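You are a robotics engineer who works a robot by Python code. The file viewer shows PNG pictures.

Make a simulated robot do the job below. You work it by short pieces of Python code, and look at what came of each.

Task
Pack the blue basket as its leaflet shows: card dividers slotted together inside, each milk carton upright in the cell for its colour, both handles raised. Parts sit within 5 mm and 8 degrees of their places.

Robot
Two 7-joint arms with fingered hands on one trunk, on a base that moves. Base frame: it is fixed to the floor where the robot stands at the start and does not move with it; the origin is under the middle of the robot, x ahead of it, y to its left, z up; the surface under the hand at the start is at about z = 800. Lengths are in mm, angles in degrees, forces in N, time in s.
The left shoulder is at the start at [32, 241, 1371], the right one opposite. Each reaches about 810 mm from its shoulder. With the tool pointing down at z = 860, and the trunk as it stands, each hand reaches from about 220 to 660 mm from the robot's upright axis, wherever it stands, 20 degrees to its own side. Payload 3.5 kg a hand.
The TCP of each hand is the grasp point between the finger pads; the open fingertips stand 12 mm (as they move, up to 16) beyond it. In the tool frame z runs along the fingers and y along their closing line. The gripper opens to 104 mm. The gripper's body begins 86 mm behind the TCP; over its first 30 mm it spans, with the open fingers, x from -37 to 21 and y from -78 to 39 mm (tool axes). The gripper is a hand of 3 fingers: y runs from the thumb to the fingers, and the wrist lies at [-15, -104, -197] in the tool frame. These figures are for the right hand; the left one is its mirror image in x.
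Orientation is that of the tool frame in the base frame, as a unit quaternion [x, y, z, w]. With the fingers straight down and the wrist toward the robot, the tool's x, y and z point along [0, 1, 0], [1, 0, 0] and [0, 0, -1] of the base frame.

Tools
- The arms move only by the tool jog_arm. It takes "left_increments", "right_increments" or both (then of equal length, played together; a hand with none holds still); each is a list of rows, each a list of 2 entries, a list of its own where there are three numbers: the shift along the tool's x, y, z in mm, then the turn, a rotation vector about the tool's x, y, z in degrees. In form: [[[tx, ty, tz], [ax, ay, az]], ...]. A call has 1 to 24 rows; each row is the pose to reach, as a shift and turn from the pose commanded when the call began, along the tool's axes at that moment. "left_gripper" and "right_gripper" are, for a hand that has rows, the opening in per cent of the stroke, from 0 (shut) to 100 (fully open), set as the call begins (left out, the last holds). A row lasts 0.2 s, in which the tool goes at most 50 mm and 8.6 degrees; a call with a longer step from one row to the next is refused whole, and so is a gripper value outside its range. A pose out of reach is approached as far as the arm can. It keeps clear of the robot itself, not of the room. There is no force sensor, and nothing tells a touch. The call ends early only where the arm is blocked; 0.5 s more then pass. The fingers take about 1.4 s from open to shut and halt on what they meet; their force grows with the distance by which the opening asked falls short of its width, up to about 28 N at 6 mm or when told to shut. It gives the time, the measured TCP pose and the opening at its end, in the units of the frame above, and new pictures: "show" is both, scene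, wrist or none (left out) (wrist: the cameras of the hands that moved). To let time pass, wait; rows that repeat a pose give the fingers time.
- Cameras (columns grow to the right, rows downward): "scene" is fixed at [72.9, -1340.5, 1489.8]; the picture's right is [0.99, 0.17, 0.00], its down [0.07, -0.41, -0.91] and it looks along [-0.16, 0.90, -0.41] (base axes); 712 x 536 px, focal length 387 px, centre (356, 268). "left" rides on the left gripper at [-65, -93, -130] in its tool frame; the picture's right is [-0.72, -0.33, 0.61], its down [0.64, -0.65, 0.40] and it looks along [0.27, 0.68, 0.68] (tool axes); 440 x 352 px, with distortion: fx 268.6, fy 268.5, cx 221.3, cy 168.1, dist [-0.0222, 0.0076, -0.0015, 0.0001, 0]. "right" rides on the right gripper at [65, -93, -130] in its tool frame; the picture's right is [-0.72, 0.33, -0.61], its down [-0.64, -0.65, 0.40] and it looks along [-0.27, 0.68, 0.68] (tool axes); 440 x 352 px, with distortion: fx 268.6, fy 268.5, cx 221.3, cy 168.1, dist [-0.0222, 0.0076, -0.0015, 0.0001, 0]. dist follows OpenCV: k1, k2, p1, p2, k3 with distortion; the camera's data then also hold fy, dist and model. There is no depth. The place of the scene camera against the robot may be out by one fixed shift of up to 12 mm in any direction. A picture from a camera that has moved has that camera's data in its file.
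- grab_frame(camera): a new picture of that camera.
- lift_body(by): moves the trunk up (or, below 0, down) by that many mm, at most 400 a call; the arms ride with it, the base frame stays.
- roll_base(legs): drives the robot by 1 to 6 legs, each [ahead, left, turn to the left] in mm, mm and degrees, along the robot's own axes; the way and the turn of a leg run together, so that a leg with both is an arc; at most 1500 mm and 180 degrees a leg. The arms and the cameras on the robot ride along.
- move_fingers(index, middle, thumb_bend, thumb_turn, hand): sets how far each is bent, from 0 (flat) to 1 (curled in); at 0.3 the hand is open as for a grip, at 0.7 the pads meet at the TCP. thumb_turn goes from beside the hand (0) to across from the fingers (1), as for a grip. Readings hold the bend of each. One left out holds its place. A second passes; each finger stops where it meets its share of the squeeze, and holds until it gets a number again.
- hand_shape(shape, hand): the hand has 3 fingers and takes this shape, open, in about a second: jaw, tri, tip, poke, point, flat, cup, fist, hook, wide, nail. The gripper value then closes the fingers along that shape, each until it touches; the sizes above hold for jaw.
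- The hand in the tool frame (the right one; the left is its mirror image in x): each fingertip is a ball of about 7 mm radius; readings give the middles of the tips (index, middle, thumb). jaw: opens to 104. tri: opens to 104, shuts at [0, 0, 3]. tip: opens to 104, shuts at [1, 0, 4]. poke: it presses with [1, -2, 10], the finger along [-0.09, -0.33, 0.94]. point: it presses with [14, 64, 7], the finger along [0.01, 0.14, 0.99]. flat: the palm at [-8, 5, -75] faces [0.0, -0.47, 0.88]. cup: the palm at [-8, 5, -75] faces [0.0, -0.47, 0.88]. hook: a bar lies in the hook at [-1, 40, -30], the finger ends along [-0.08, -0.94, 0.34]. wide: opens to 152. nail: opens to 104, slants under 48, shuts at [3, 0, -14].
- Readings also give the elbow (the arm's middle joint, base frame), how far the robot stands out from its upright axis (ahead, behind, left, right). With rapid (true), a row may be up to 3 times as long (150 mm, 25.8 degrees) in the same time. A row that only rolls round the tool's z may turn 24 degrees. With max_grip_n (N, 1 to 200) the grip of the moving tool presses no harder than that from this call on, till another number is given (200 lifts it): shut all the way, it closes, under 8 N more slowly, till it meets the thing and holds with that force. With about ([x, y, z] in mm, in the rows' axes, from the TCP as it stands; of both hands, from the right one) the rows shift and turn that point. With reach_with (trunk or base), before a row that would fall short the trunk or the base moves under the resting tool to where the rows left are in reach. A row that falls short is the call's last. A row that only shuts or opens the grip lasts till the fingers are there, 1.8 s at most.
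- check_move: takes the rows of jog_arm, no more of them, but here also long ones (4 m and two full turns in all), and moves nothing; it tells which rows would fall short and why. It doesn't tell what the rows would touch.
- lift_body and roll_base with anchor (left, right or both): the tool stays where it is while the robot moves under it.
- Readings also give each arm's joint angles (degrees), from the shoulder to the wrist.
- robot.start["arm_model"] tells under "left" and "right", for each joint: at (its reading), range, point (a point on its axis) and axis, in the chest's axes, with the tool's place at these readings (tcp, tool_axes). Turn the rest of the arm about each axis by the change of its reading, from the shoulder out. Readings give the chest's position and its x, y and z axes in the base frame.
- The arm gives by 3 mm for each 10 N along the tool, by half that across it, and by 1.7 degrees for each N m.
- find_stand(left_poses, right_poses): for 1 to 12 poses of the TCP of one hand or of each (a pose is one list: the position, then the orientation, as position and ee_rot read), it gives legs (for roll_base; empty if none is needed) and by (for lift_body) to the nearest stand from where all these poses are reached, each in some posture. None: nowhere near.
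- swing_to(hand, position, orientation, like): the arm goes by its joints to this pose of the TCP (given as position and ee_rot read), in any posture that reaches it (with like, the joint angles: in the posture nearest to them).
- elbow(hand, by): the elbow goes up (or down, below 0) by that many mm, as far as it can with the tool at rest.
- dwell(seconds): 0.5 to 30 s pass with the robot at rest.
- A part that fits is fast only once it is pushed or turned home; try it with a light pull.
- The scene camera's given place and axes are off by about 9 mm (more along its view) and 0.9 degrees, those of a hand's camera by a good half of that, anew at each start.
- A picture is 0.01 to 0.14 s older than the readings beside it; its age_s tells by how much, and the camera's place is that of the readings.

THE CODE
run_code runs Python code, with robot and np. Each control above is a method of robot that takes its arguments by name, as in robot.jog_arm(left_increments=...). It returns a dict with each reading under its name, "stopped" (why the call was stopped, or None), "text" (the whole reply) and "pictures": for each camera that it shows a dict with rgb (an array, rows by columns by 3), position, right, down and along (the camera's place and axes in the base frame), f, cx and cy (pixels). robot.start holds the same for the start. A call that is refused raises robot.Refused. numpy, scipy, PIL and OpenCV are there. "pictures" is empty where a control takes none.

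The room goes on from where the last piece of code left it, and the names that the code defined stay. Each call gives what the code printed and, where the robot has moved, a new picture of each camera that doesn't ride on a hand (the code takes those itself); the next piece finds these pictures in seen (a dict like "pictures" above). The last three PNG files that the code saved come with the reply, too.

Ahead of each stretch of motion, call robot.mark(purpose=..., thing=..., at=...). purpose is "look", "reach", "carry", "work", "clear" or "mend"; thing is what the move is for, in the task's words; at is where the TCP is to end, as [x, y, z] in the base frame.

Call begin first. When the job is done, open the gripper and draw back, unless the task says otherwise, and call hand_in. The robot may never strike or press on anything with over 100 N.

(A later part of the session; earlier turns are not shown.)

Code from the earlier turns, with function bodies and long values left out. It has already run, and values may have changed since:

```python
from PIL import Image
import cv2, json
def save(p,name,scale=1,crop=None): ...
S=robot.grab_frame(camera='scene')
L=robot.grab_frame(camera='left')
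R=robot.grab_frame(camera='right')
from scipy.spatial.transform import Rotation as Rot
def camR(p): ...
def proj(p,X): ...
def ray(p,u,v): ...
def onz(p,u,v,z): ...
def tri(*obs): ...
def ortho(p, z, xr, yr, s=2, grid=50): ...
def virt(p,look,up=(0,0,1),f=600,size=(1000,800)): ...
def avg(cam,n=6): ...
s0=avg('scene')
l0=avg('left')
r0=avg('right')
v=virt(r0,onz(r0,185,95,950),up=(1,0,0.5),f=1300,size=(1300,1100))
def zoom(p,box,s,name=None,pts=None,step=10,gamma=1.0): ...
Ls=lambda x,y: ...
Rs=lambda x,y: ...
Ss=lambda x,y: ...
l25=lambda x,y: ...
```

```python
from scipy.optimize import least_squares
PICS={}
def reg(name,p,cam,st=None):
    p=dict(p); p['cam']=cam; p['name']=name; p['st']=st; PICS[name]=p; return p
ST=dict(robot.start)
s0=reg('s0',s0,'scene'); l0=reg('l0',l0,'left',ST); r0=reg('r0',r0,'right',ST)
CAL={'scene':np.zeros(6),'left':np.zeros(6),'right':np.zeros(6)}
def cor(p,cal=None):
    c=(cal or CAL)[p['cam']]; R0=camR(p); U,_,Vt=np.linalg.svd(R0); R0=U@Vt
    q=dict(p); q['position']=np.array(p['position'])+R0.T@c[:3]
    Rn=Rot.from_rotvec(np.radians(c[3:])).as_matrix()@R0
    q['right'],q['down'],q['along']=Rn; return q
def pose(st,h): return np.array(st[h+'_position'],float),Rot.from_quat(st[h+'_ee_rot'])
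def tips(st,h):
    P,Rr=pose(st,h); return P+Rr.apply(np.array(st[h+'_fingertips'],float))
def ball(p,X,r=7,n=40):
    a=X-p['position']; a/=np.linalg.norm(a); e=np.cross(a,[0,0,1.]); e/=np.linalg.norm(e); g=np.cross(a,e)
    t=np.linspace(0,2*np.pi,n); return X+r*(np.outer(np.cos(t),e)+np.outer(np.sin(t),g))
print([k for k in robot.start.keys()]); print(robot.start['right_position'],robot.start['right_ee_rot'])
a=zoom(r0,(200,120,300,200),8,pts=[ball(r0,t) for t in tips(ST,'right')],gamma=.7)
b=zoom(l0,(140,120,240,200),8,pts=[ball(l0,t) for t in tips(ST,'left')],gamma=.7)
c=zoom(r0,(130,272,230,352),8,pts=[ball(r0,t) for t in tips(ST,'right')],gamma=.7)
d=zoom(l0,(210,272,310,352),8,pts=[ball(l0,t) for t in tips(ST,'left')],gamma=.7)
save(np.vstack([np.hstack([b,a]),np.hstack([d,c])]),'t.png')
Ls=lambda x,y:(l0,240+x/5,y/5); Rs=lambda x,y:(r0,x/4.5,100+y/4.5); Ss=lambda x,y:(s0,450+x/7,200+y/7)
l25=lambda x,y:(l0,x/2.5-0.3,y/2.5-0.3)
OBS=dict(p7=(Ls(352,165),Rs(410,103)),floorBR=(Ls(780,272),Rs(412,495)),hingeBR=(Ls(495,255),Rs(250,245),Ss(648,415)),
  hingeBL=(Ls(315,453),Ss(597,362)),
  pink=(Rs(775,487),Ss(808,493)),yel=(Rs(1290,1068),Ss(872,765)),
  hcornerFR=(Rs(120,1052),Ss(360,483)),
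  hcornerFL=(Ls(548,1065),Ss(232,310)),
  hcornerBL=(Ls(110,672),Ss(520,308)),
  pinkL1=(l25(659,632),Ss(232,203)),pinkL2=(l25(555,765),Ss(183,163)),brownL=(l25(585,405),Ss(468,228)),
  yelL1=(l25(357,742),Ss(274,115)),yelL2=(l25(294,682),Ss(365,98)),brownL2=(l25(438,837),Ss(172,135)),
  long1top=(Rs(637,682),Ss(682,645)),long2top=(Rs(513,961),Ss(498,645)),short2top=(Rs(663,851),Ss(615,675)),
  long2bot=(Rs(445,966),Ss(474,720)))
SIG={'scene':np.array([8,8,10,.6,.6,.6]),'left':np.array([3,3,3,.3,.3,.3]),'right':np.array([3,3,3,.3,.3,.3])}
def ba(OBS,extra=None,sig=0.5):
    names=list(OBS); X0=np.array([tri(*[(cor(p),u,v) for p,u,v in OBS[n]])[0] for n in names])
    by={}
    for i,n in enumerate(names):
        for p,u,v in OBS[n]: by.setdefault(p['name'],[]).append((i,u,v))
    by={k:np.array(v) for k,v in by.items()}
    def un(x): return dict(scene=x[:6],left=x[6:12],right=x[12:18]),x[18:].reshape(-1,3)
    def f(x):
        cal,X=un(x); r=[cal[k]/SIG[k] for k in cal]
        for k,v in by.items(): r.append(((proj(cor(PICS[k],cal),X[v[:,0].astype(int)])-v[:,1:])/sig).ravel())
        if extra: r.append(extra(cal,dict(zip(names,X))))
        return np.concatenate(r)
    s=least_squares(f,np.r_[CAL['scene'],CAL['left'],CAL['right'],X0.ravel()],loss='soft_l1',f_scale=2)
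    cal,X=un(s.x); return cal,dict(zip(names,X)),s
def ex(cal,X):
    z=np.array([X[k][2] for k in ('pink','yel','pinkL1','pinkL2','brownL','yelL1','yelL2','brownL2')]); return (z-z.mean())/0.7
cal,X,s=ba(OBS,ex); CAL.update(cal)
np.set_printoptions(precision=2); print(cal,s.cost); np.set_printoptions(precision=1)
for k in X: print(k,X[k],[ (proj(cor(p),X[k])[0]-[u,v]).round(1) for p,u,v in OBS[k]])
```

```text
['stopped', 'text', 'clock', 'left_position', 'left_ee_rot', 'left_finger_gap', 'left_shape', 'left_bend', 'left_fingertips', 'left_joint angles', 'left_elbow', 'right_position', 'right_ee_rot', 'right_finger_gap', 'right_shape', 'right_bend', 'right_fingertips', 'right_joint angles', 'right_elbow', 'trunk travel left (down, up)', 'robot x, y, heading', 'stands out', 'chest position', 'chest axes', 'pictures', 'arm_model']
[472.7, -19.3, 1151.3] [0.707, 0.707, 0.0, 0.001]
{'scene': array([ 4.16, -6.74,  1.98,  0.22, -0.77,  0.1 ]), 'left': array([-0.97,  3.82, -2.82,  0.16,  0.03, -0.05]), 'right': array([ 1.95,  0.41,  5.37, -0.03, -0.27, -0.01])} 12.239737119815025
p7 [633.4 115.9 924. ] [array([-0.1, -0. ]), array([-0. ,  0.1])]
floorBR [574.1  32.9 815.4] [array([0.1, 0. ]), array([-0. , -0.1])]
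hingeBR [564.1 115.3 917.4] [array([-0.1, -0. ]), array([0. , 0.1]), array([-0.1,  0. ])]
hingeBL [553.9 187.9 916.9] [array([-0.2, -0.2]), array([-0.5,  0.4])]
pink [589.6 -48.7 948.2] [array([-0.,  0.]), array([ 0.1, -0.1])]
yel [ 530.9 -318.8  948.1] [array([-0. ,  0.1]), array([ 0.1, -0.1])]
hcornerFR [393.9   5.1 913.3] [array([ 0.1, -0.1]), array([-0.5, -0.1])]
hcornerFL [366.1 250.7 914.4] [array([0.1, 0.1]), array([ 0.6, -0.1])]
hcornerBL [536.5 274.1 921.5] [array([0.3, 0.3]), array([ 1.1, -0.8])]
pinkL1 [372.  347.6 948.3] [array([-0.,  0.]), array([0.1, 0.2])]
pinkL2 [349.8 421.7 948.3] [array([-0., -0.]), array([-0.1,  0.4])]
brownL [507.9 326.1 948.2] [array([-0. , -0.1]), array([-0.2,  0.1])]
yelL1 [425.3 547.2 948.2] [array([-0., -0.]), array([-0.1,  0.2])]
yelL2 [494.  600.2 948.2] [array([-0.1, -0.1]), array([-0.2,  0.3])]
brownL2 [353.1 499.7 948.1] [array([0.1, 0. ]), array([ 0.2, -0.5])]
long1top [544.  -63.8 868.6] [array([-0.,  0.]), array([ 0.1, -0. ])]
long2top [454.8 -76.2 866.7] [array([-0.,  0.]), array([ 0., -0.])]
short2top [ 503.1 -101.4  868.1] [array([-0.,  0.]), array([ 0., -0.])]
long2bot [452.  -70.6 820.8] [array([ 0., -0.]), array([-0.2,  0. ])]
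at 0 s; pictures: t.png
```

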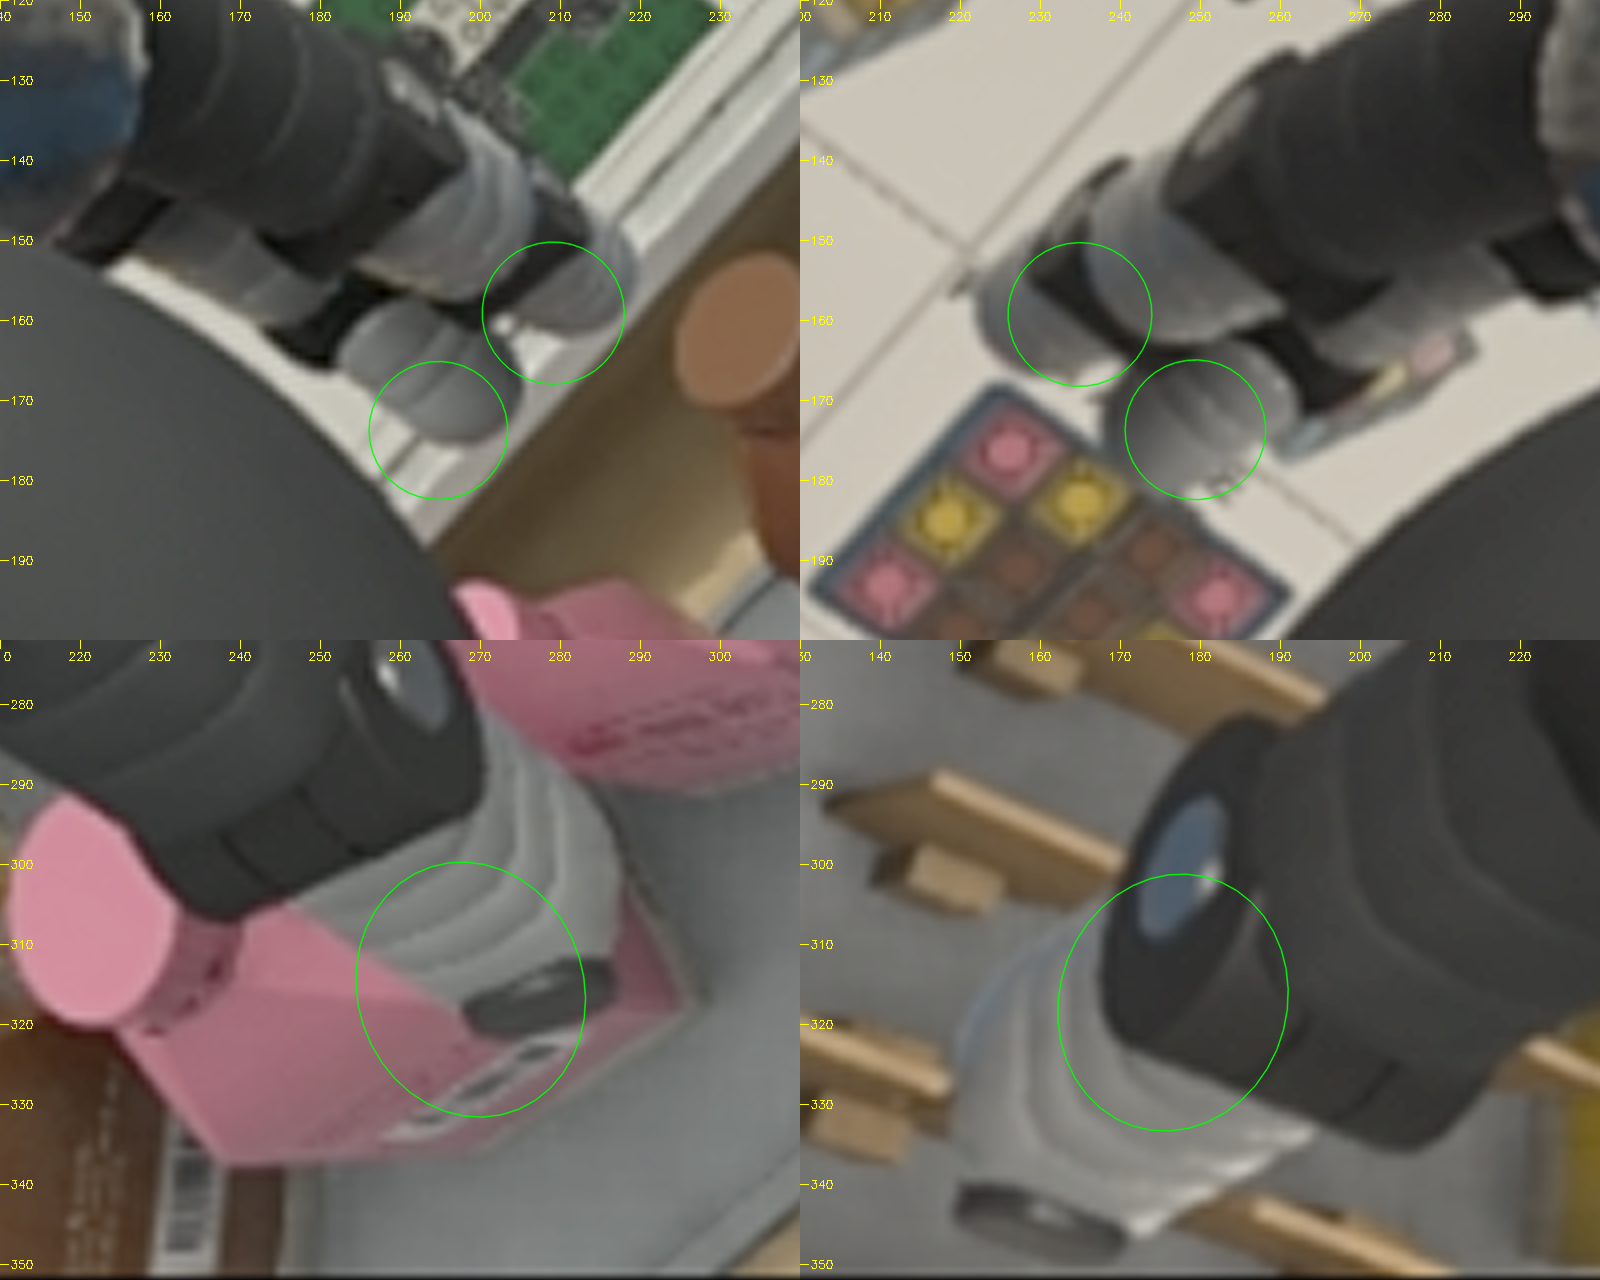

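```python
from scipy.spatial.transform import Slerp
R0=Rot.from_matrix(np.array([[0,1,0],[1,0,0],[0,0,-1.]]).T)
def ori(yaw,pitch=0,roll=0):
    # yaw about base z; pitch>0 tips the fingers toward tool +y (about tool x); roll>0 tips them toward tool +x
    return Rot.from_euler('z',yaw,degrees=True)*R0*Rot.from_rotvec(np.radians([-pitch,0,0]))*Rot.from_rotvec(np.radians([0,roll,0]))
CMD={h:pose(ST,h) for h in ('left','right')}
def plan(P0,Q0,wps,v=46,w=8.0,blend=35,acc=22):
    Ps=[np.array(P0,float)]+[np.array(x[0],float) for x in wps]; Qs=[Q0]
    for x in wps: Qs.append(x[1] if len(x)>1 and x[1] is not None else Qs[-1])
    vs=[x[2] if len(x)>2 else v for x in wps]
    n=len(wps); L=[max(np.linalg.norm(Ps[i+1]-Ps[i]),1e-6) for i in range(n)]
    t=np.linspace(0,n,200*n+1); sl=Slerp(np.arange(n+1),Rot.concatenate(Qs))
    idx=np.minimum(t.astype(int),n-1); fr=t-idx; A=np.array(Ps)
    P=A[idx]+(A[idx+1]-A[idx])*fr[:,None]
    for k in range(1,n):
        b=min(blend,L[k-1]*(0.5 if k>1 else .7),L[k]*(0.5 if k<n-1 else .7)); ta=k-b/L[k-1]; tb=k+b/L[k]
        a=A[k]+(A[k-1]-A[k])*b/L[k-1]; c=A[k]+(A[k+1]-A[k])*b/L[k]
        m=(t>=ta)&(t<=tb)
        if m.sum()<2: continue
        s=np.where(t[m]<k,0.5*(t[m]-ta)/(k-ta),0.5+0.5*(t[m]-k)/(tb-k))[:,None]
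        P[m]=(1-s)**2*a+2*s*(1-s)*A[k]+s*s*c
    Q=sl(t); dp=np.linalg.norm(np.diff(P,axis=0),axis=1); da=np.degrees((Q[:-1].inv()*Q[1:]).magnitude())
    ds=np.maximum(np.maximum(dp,da*v/w),1e-9); vl=np.array(vs,float)[idx]; vl[0]=min(vl[0],acc*.5); vl[-1]=min(vl[-1],acc*.3)
    for i in range(1,len(vl)): vl[i]=min(vl[i],np.sqrt(vl[i-1]**2+2*acc*ds[i-1]))
    for i in range(len(vl)-2,-1,-1): vl[i]=min(vl[i],np.sqrt(vl[i+1]**2+2*acc*ds[i]))
    T=np.r_[0,np.cumsum(ds*2/(vl[1:]+vl[:-1]))]; N=max(1,int(np.ceil(T[-1])))
    tt=np.interp(np.arange(1,N+1)/N*T[-1],T,t)
    return [(np.array([np.interp(x,t,P[:,j]) for j in range(3)]),sl(min(x,n))) for x in tt]
def rows_of(base,poses):
    P0,Q0=base
    return [[[round(float(a),2) for a in Q0.inv().apply(P-P0)],[round(float(a),3) for a in np.degrees((Q0.inv()*Q).as_rotvec())]] for P,Q in poses]
def show(st,hs=('left','right')):
    for h in hs:
        P,Q=pose(st,h); e=(Q*R0.inv()).as_euler('zyx',degrees=True)
        print(h,P,'ypr',e,'gap',st[h+'_finger_gap'],'j',np.round(st[h+'_joint angles']),'elb',np.round(st[h+'_elbow']),'dcmd',P-CMD[h][0])
    if st.get('stopped'): print('STOPPED',st['stopped'])
def go(left=None,right=None,lg=None,rg=None,base='meas',check=False,delay=None,quiet=False,extra=None,**kw):
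    global ST
    hs={h:wp for h,wp in (('left',left),('right',right)) if wp is not None}
    B={h:(pose(ST,h) if base=='meas' else CMD[h]) for h in hs}
    pl={h:(plan(*B[h],hs[h],**kw) if len(hs[h]) else [B[h]]) for h in hs}
    for h,k in (delay or {}).items(): pl[h]=[B[h]]*k+pl[h]
    N=max(len(x) for x in pl.values())
    for h in pl: pl[h]+=[pl[h][-1]]*(N-len(pl[h]))
    if check:
        k=int(np.ceil(N/24)); r=robot.check_move(**{h+'_increments':rows_of(B[h],pl[h][(N-1)%k::k]) for h in hs}); print(N,'rows:',r['text']); return r
    i=0
    while i<N:
        j=min(N,i+24); a={h+'_increments':rows_of(B[h],pl[h][i:j]) for h in hs}
        if i==0:
            if lg is not None: a['left_gripper']=lg
            if rg is not None: a['right_gripper']=rg
        if extra: a.update(extra)
        r=robot.jog_arm(**a); ST=r
        for h in hs:
            t,rv=a[h+'_increments'][-1]; P0,Q0=CMD[h]; CMD[h]=(P0+Q0.apply(t),Q0*Rot.from_rotvec(np.radians(rv))); B[h]=pl[h][j-1]
        if r['stopped']:
            for h in hs: CMD[h]=pose(r,h)
            print(r['text']); break
        i=j
    if not quiet: print(N,'rows, clock',ST['clock']); show(ST,hs)
    return ST
def snap(name,cam,n=4): return reg(name,avg(cam,n),cam,ST)
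tgt=[555,-150,985]
go(right=[(tgt,ori(7))],check=True)
go(right=[([555,-150,860],ori(7))],check=True)
robot.mark(purpose='reach',thing='long card divider',at=tgt)
go(right=[(tgt,ori(7))],rg=28)
print(ST['text'])
r1=snap('r1','right'); l1=snap('l1','left'); s1=snap('s1','scene')
zoom(r1,(0,0,440,352),3,'r.png',step=20,gamma=.7);
```

```text
7 rows: every row is in reach
right fingertips at the last pose, as now bent (base frame): [[611.0, -136.0, 981.0], [614.0, -153.0, 980.0], [496.0, -157.0, 982.0]]
9 rows: every row is in reach
right fingertips at the last pose, as now bent (base frame): [[611.0, -136.0, 856.0], [614.0, -153.0, 855.0], [496.0, -156.0, 857.0]]
7 rows, clock 1.9
right [ 554.  -149.2  984.3] ypr [7.1 0.1 0.1] gap 27.1 j [  61.   32.  -80.   85. -146.   57. -123.] elb [ 266. -379. 1236.] dcmd [-1.   0.8 -0.7]
clock: 1.9
left_position: [344.6, 304.3, 1082.5]
left_ee_rot: [0.707, 0.707, -0.001, 0.0]
left_finger_gap: 103.6
left_shape: jaw
left_bend: [0.3, 0.3, 0.3, 0.97]
left_fingertips: [[-6.5, 58.5, 2.9], [11.2, 58.9, 4.4], [-0.5, -59.2, 1.4]]
left_joint angles: [-5.7, 36.2, 6.9, 142.7, 30.2, -93.8, 24.3]
left_elbow: [25.7, 421.8, 1128.6]
right_position: [554.0, -149.2, 984.3]
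right_ee_rot: [0.662, 0.75, 0.0, -0.001]
right_finger_gap: 27.1
right_shape: jaw
right_bend: [0.62, 0.61, 0.6, 1.0]
right_fingertips: [[6.2, 18.1, 4.2], [-10.7, 19.4, 3.0], [-0.6, -17.7, 2.4]]
right_joint angles: [61.0, 32.3, -79.9, 85.2, -145.8, 57.2, -123.2]
right_elbow: [266.1, -379.1, 1235.8]
right joints allow a turn about the tool's z of: [100.0, -30.0]
trunk travel left (down, up): [-466.0, 288.0]
robot x, y, heading: [-0.3, 0.2, -0.3]
stands out: [614.0, 240.0, 495.0, 448.0]
chest position: [10.6, 0.0, 1372.4]
chest axes: [[0.9995, 0.0, -0.033], [0.0, 1.0, 0.0], [0.033, 0.0, 0.9995]]
at 2 s; pictures: scene, r.png
```

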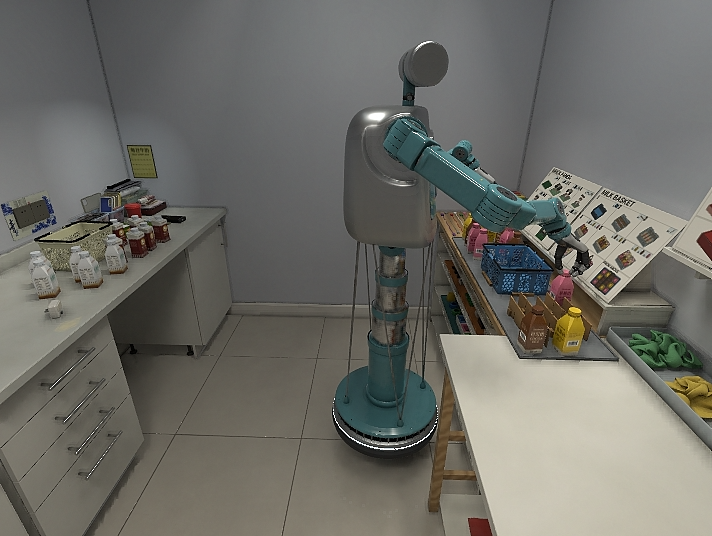

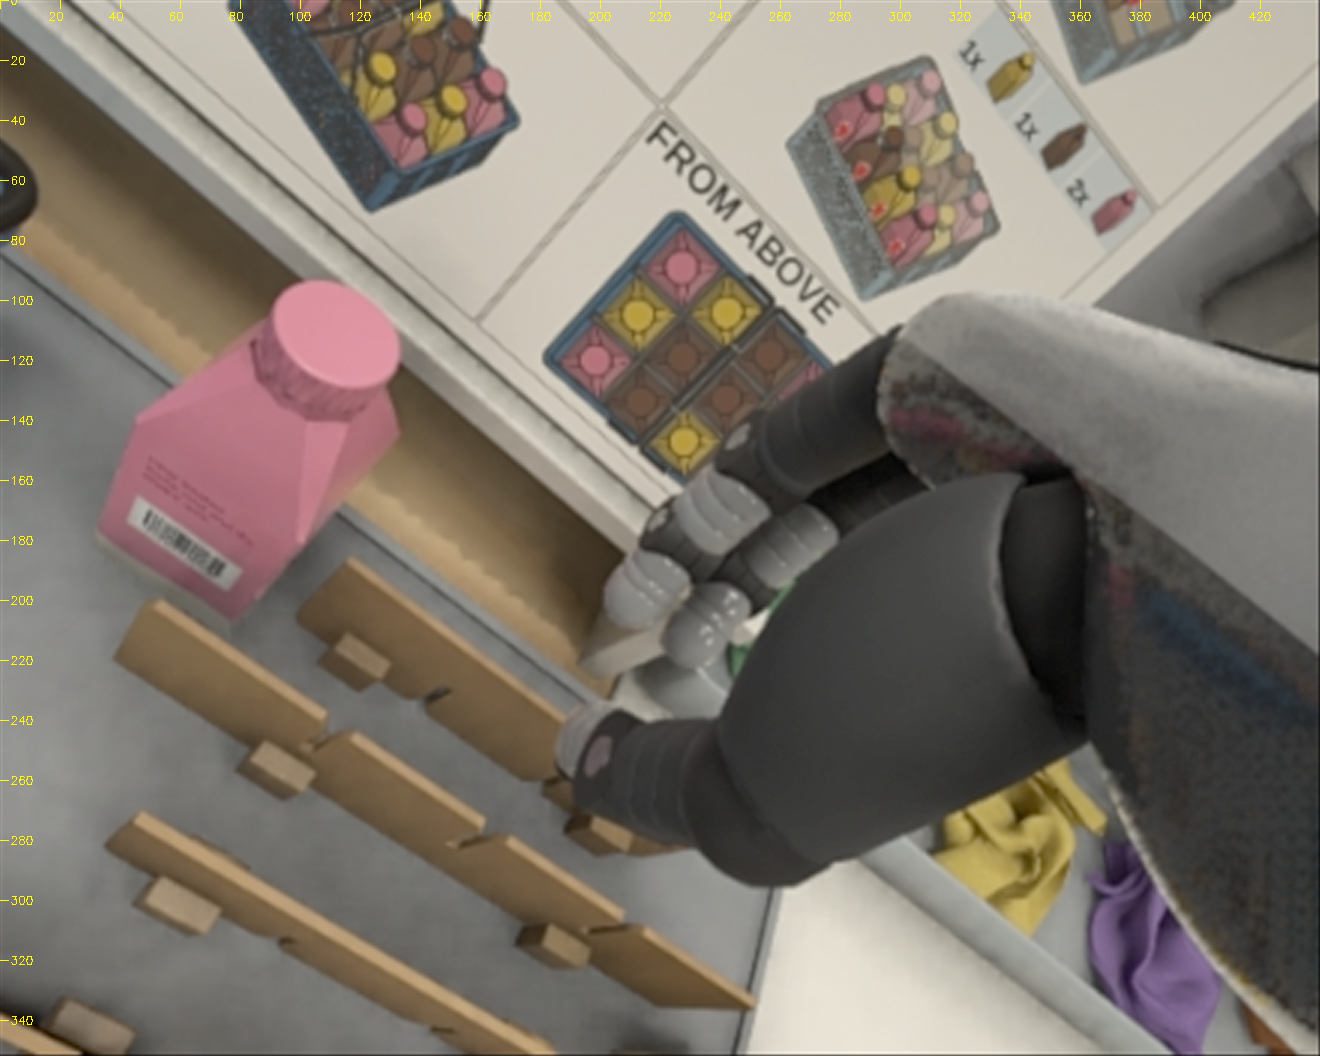

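```python
zoom(r1,(20,175,180,315),8,'a.png',gamma=.7)
zoom(r1,(140,250,270,352),9,'b.png',gamma=.7)
zoom(r0,(90,225,230,352),9,'c.png',gamma=.7);
# leaflet plane by SIFT on rectified views
def gray(im): return cv2.cvtColor(im,cv2.COLOR_RGB2GRAY)
def planeview(p,O,ex_,ey_,w,h,s):
    U,V=np.meshgrid(np.arange(int(w*s))/s,np.arange(int(h*s))/s)
    P=O+np.outer(U.ravel(),ex_)+np.outer(V.ravel(),ey_); u=proj(p,P).astype(np.float32)
    return cv2.remap(p['rgb'],u[:,0].reshape(U.shape),u[:,1].reshape(U.shape),cv2.INTER_CUBIC)
R3=lambda x,y:(r1,x/3,y/3)
for n,o in dict(a=(R3(372,210),Rs(756,329)),b=(R3(678,211),Rs(1012,306)),c=(R3(543,358),Rs(905,423)),d=(R3(478,322),Rs(846,400)),e=(R3(336,333),Rs(775,487)),f=(R3(1088,82),),).items():
    if len(o)>1: print(n,*tri(*[(cor(p),u,v) for p,u,v in o]))
```

```text
a [649.8 -18.2 925.6] [array([ 0.9, -0.3]), array([-0.5,  0.3])]
b [691.1 -81.9 981.4] [array([ 0.2, -0. ]), array([-0.1,  0. ])]
c [660.3 -85.9 925.8] [array([ 0.7, -0.2]), array([-0.4,  0.2])]
d [656.  -63.  919.4] [array([ 0.6, -0.2]), array([-0.3,  0.2])]
e [591.6 -49.7 943.6] [array([ 0.9, -0.4]), array([-0.4,  0.3])]
at 2 s; pictures: a.png, b.png, c.png
```

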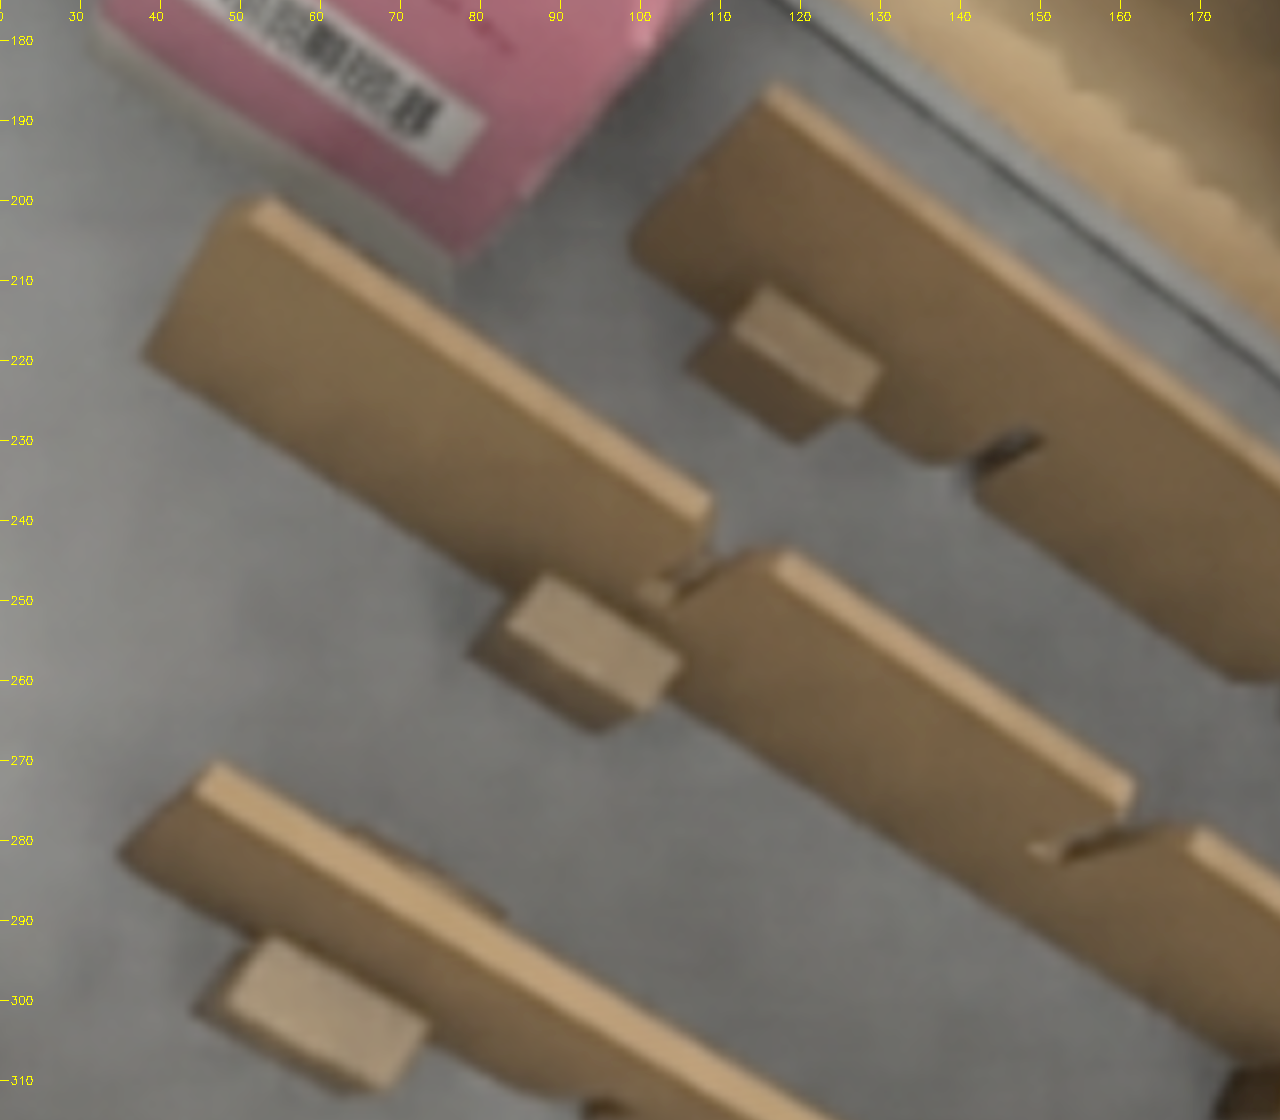

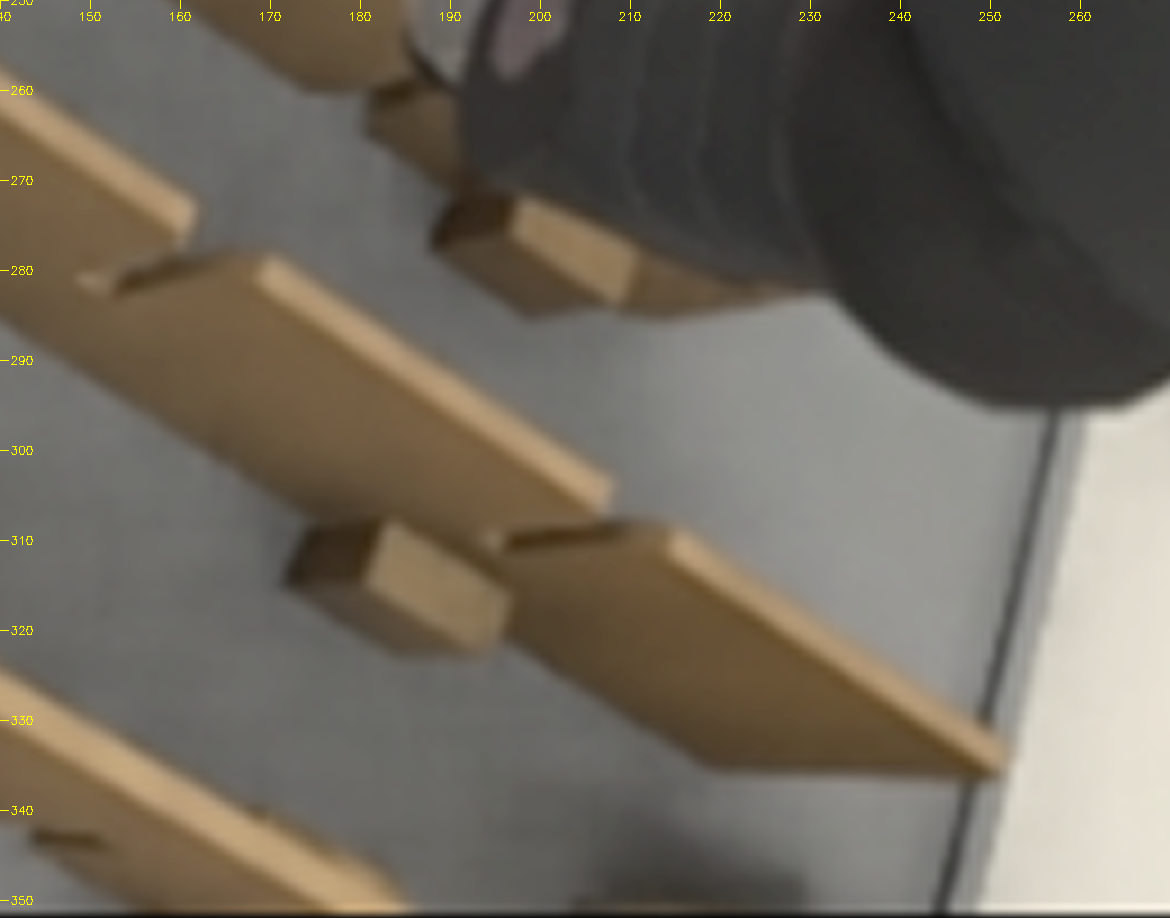

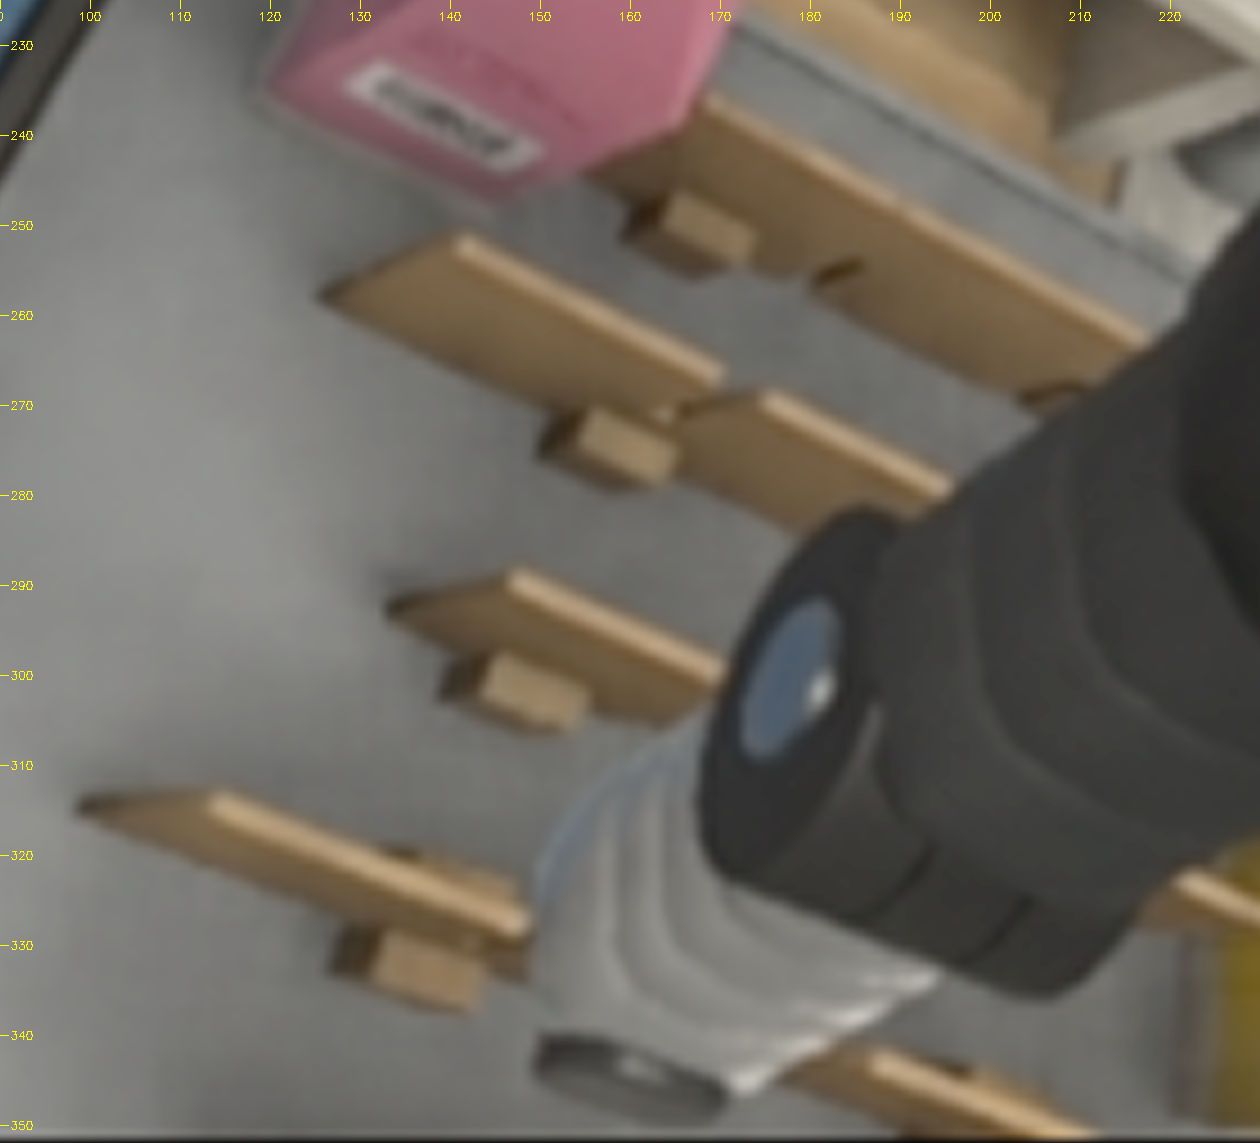

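```python
A1=lambda x,y:(r1,20+x/8,175+y/8); B1=lambda x,y:(r1,140+x/9,250+y/9); C0=lambda x,y:(r0,90+x/9,225+y/9)
OBS['long1top']=(A1(258,206),C0(458,242),Ss(682,645))
OBS['l1s1a']=(A1(708,509),C0(722,377)); OBS['l1s1b']=(A1(782,560),C0(763,399))
OBS['long1bot']=(A1(140,357),C0(316,297))
OBS['l1end']=(B1(1008,762),C0(1180,877)) if False else None; del OBS['l1end']
OBS['short2top']=(A1(205,777),C0(514,578),Ss(615,675))
OBS['blk1a']=(A1(503,626),C0(575,445)); OBS['blk1b']=(A1(642,713),C0(660,487)); OBS['blk1c']=(A1(465,655),C0(536,455))
OBS['blk2a']=(A1(225,1000),C0(481,690)); OBS['blk2b']=(A1(390,1093),C0(575,732)); OBS['blk2c']=(A1(190,1012),C0(437,694))
OBS['pink']=(Rs(775,487),Ss(808,493),R3(336,333))
# leaflet plane
a_=np.array([649.8,-18.2,925.6]);b_=np.array([691.1,-81.9,981.4]);c_=np.array([660.3,-85.9,925.8])
nn=np.cross(c_-a_,b_-a_); nn/=np.linalg.norm(nn); lex=np.cross([0,0,1.],nn); lex/=np.linalg.norm(lex)
if lex[1]>0: lex=-lex
ley=np.cross(nn,lex); 
if ley[2]>0: ley=-ley
LO=a_-lex*480-ley*330; LW,LH=760,360
def handmask(p):
    m=np.ones(p['rgb'].shape[:2],np.uint8)*255
    if p['cam']=='scene': return m
    poly=np.array([[440,110],[330,90],[290,95],[215,135],[195,195],[175,240],[140,310],[140,352],[240,352],[290,300],[365,255],[440,352]])
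    if p['cam']=='left': poly=np.c_[442-poly[:,0],poly[:,1]]
    cv2.fillPoly(m,[poly.astype(np.int32)],0); m[:4]=0;m[-4:]=0;m[:,:4]=0;m[:,-4:]=0
    return m
def pv(p,O,e1,e2,w,h,s):
    q=cor(p); im=gray(planeview(q,O,e1,e2,w,h,s)).astype(np.float32)
    m=planeview(dict(q,rgb=handmask(p)),O,e1,e2,w,h,s)>200
    im=cv2.GaussianBlur(im,(0,0),1.5)-cv2.GaussianBlur(im,(0,0),8)
    return im,m
def match_plane(pics,O,e1,e2,w,h,s=1.5,hw=16,sr=14,thr=0.85,tag='lf',maxn=60):
    V=[pv(p,O,e1,e2,w,h,s) for p in pics]; out={}; used=np.zeros(V[0][1].shape,np.uint8)
    ker=np.ones((2*hw+5,2*hw+5),np.uint8); M=[cv2.erode(m.astype(np.uint8),ker,borderValue=0)>0 for _,m in V]
    for i,(im,_) in enumerate(V):
        oth=np.any([M[j] for j in range(len(V)) if j!=i],0)
        mk=(M[i]&oth&(used==0)).astype(np.uint8)*255; b=hw+sr+1; mk[:b]=0;mk[-b:]=0;mk[:,:b]=0;mk[:,-b:]=0
        c=cv2.goodFeaturesToTrack(im,maxn,0.05,hw*1.5,mask=mk,blockSize=11)
        if c is None: continue
        for x,y in c[:,0].astype(int):
            ob=[(pics[i],*proj(cor(pics[i]),O+e1*x/s+e2*y/s)[0])]; T=im[y-hw:y+hw+1,x-hw:x+hw+1]
            for j,(jm,_) in enumerate(V):
                if j==i or not M[j][y,x]: continue
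                r=cv2.matchTemplate(jm[y-hw-sr:y+hw+sr+1,x-hw-sr:x+hw+sr+1],T,cv2.TM_CCOEFF_NORMED); _,mx,_,(u,v)=cv2.minMaxLoc(r)
                if mx<thr or u in(0,2*sr) or v in(0,2*sr): continue
                du=0.5*(r[v,u-1]-r[v,u+1])/(r[v,u-1]-2*mx+r[v,u+1]); dv=0.5*(r[v-1,u]-r[v+1,u])/(r[v-1,u]-2*mx+r[v+1,u])
                ob.append((pics[j],*proj(cor(pics[j]),O+e1*(x+u+du-sr)/s+e2*(y+v+dv-sr)/s)[0]))
            if len(ob)>1: out[f'{tag}{i}_{x}_{y}']=tuple(ob); cv2.circle(used,(int(x),int(y)),int(hw*1.5),1,-1)
    return out
LF=match_plane([r1,r0,l0,s0],LO,lex,ley,LW,LH,thr=0.8)
from collections import Counter
print(len(LF),Counter(tuple(sorted(p['name'] for p,_,_ in o)) for o in LF.values()))
save(np.vstack([np.hstack([planeview(cor(p),LO,lex,ley,LW,LH,1) for p in pp]) for pp in ((r1,r0),(l0,s0))]),'t.png')
from scipy.sparse import lil_matrix
def ex2(cal,X):
    P=np.array([X[k] for k in X if k.startswith('lf') and X0side[k]]); c=P.mean(0); n=np.linalg.svd(P-c,full_matrices=False)[2][2]; n=n*np.sign(n[2])
    return np.r_[ex(cal,X),(P-c)@n/0.5]
X0side={k:int(k.split('_')[1])/1.5>290 for k in LF}
cal,X,s=ba({**OBS,**LF},ex2,sig=0.4); CAL.update(cal)
np.set_printoptions(precision=2); print(cal,s.cost,len(s.fun)); np.set_printoptions(precision=1)
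for k in OBS: print(k,X[k],[ (proj(cor(p),X[k])[0]-[u,v]).round(1) for p,u,v in OBS[k]])
```

```text
107 Counter({('r0', 's0'): 48, ('r1', 's0'): 23, ('l0', 's0'): 18, ('l0', 'r0', 's0'): 11, ('r0', 'r1', 's0'): 7})
{'scene': array([ 1.42, -8.77, -2.07,  0.2 , -0.79, -0.35]), 'left': array([ 1.1 ,  3.12, -3.71, -0.  , -0.12, -0.25]), 'right': array([ 3.06, -0.34,  7.6 ,  0.58, -0.22,  0.04])} 75.56603040521728 694
p7 [631.3 111.8 923.7] [array([-0.1, -0. ]), array([-0. ,  0.1])]
floorBR [571.6  29.3 815.5] [array([0., 0.]), array([-0., -0.])]
hingeBR [563.  111.5 916.5] [array([-0.3,  0.1]), array([0.1, 0.3]), array([-0.2, -0.2])]
hingeBL [553.6 183.8 915.3] [array([-0.2, -0.2]), array([-0.5,  0.4])]
pink [589.  -52.7 945.9] [array([0.4, 0.3]), array([0.1, 0.1]), array([-0.1, -0.2])]
yel [ 529.  -322.9  946.4] [array([-0.,  0.]), array([0.1, 0. ])]
hcornerFR [393.    2.8 912.3] [array([ 0.1, -0.1]), array([-0.6, -0.1])]
hcornerFL [365.3 247.8 913.6] [array([0.1, 0.1]), array([ 0.5, -0.1])]
hcornerBL [536.9 270.5 919.8] [array([0.2, 0.3]), array([ 1.2, -0.8])]
pinkL1 [372.1 345.2 946.6] [array([-0.,  0.]), array([-0. ,  0.4])]
pinkL2 [350.3 419.7 946.6] [array([-0.1, -0. ]), array([-0.2,  0.6])]
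brownL [508.4 322.9 946.4] [array([-0., -0.]), array([-0.1,  0.1])]
yelL1 [426.7 545.3 946.5] [array([-0., -0.]), array([-0.1,  0.2])]
yelL2 [495.8 598.1 946.4] [array([-0.1, -0.1]), array([-0.2,  0.2])]
brownL2 [353.9 498.1 946.3] [array([0., 0.]), array([ 0.2, -0.4])]
long1top [541.9 -66.6 866.3] [array([0., 0.]), array([ 0. , -0.1]), array([-0.2, -0. ])]
long2top [453.2 -79.2 865.4] [array([ 0., -0.]), array([-0.,  0.])]
short2top [ 501.  -104.2  866.7] [array([ 0.1, -0. ]), array([-0.2,  0. ]), array([-0.2, -0.1])]
long2bot [450.1 -73.7 819.5] [array([ 0.1, -0.1]), array([-0.2,  0. ])]
l1s1a [ 548.4 -121.2  867.9] [array([-0.1,  0.1]), array([ 0.1, -0.3])]
l1s1b [ 550.4 -131.3  865.7] [array([-0.1,  0.2]), array([ 0.2, -0.3])]
long1bot [539.7 -64.2 807.7] [array([ 0.1, -0.2]), array([-0.1,  0.3])]
blk1a [ 537.4 -116.6  828. ] [array([-0.,  0.]), array([ 0. , -0.1])]
blk1b [ 539.9 -135.7  828.1] [array([-0.1,  0.1]), array([ 0.1, -0.3])]
blk1c [ 537.1 -116.7  810.7] [array([ 0.1, -0.1]), array([-0.1,  0.2])]
blk2a [ 493.4 -122.8  827.6] [array([ 0. , -0.1]), array([-0. ,  0.1])]
blk2b [ 495.8 -142.4  827.8] [array([-0.,  0.]), array([ 0., -0.])]
blk2c [ 492.9 -122.3  810. ] [array([ 0. , -0.2]), array([-0. ,  0.4])]
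at 2 s; pictures: t.png
```

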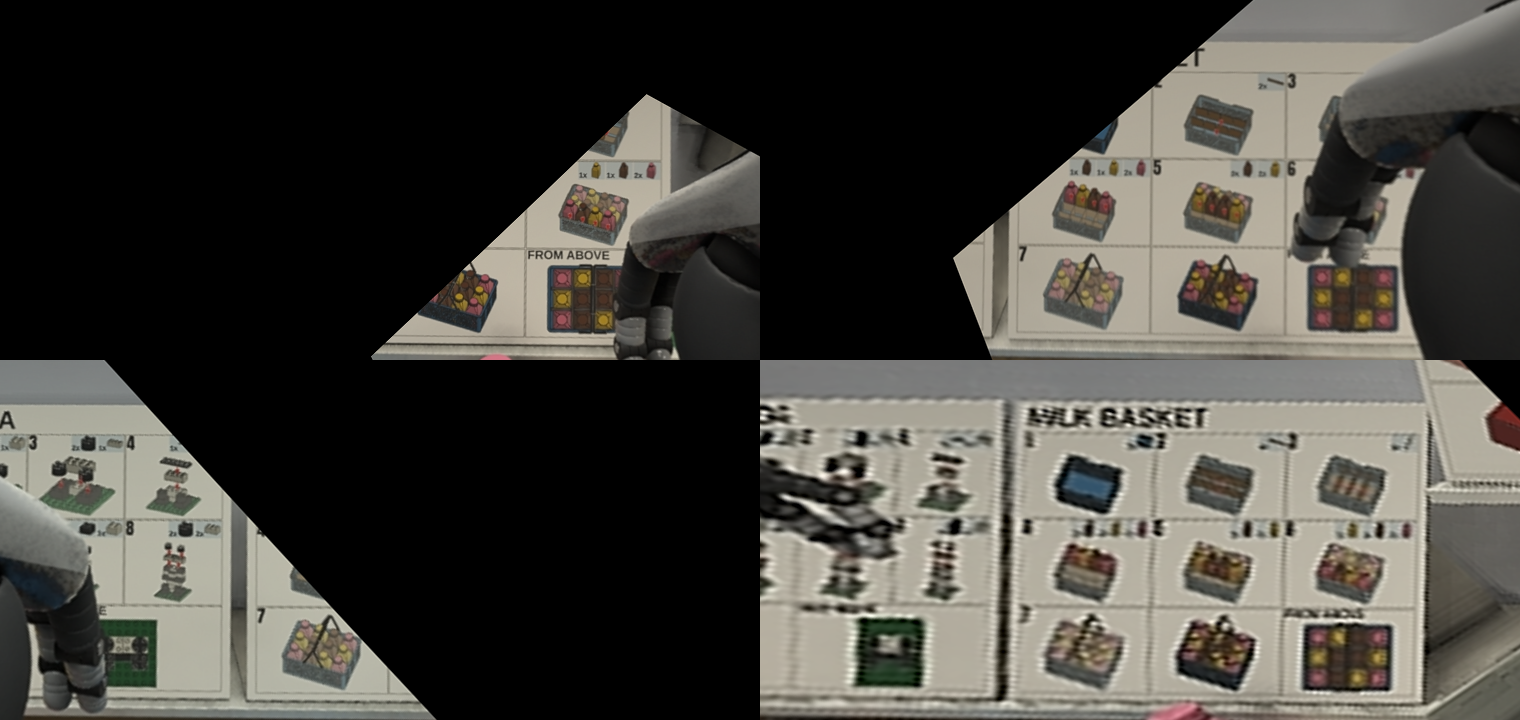

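```python
q=cor(r1)
a=zoom(q,(170,170,270,280),8,pts=[ball(q,t) for t in tips(r1['st'],'right')],gamma=.7)
b=zoom(r1,(170,170,270,280),8,pts=[ball(r1,t) for t in tips(r1['st'],'right')],gamma=.7)
save(np.hstack([a,b]),'t.png')
T=[onz(q,*o[1:],866.5) for o in (A1(258,206),A1(708,509),A1(782,560),A1(1130,797),A1(1193,838),B1(610,497),B1(672,540),B1(1008,762))]
T=np.array(T); print(T); d=T[-1]-T[0]; print(np.degrees(np.arctan2(d[0],-d[1])),np.linalg.norm(T-T[0],axis=1))
Bt=np.array([onz(q,*o[1:],810) for o in (A1(140,357),A1(1240,1068),B1(712,768))]); print(Bt)
print(onz(q,*A1(706,493)[1:],866.5)-onz(q,*A1(692,518)[1:],866.5))
```

```text
[[ 541.8  -66.6  866.5]
 [ 549.  -121.3  866.5]
 [ 550.2 -131.1  866.5]
 [ 556.2 -180.2  866.5]
 [ 557.5 -189.6  866.5]
 [ 564.  -238.9  866.5]
 [ 565.1 -248.4  866.5]
 [ 572.1 -303.   866.5]]
7.297442089833258 [  0.   55.2  65.1 114.5 124.  173.8 183.3 238.3]
[[ 538.9  -64.5  810. ]
 [ 560.2 -235.1  810. ]
 [ 569.8 -303.2  810. ]]
[3.  0.7 0. ]
at 2 s; pictures: t.png
```

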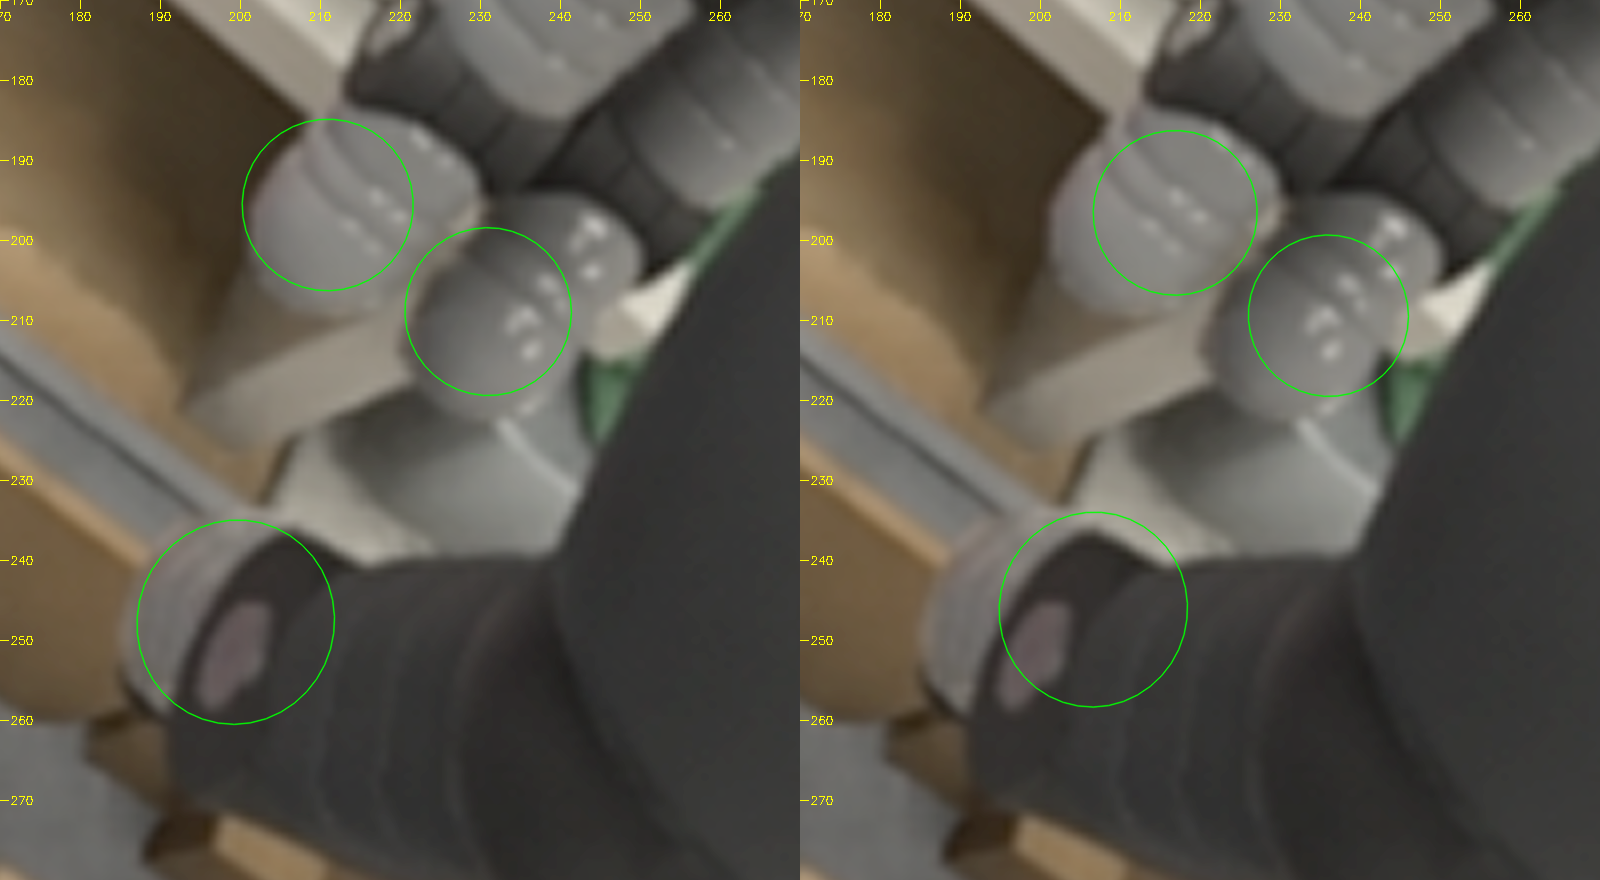

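```python
YAW=7.3
def axes(yaw): 
    a=np.radians(yaw); return np.array([np.cos(a),np.sin(a),0]),np.array([-np.sin(a),np.cos(a),0])
EX,EY=axes(YAW); EZ=np.array([0,0,1.])
cL1=np.array([556.9,-184.9,0]); g=cL1+24*EY+855*EZ
robot.mark(purpose='reach',thing='long card divider',at=g.tolist())
go(right=[(g+45*EZ,ori(YAW)),(g,ori(YAW),25)])
r2=snap('r2','right')
def divider(c,yaw,zb,long=True,Hh=56.5,Q=None):
    Ln=119.5 if long else 89.5
    if long:
        pts=[(-Ln,0),(-Ln,Hh)]
        for s_ in (-59.3,0,59.3): pts+=[(s_-4.8,Hh),(s_-1.8,Hh-8),(s_-1.8,Hh/2),(s_+1.8,Hh/2),(s_+1.8,Hh-8),(s_+4.8,Hh)]
        pts+=[(Ln,Hh),(Ln,0),(-Ln,0)]
    else:
        pts=[(-Ln,Hh),(-Ln,0)]
        for s_ in (-29.65,29.65): pts+=[(s_-4.8,0),(s_-1.8,8),(s_-1.8,Hh/2),(s_+1.8,Hh/2),(s_+1.8,8),(s_+4.8,0)]
        pts+=[(Ln,0),(Ln,Hh),(-Ln,Hh)]
    e1,e2=axes(yaw); c=np.array([c[0],c[1],zb])
    return [np.array([c+e2*a+EZ*b+e1*t for a,b in pts]) for t in (-1.5,1.5)]
q=cor(r2)
zoom(q,(0,0,440,352),3,'r.png',step=20,gamma=.7,pts=divider(cL1,YAW,810)+[ball(q,t) for t in tips(ST,'right')]);
```

```text
5 rows, clock 3.5
right [ 554.7 -161.3  854.9] ypr [7.1 0.1 0.1] gap 28.4 j [  52.   23.  -83.   60. -153.   37. -123.] elb [ 253. -333. 1184.] dcmd [-0.3  0.8 -0.8]
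at 3 s; pictures: scene, r.png
```

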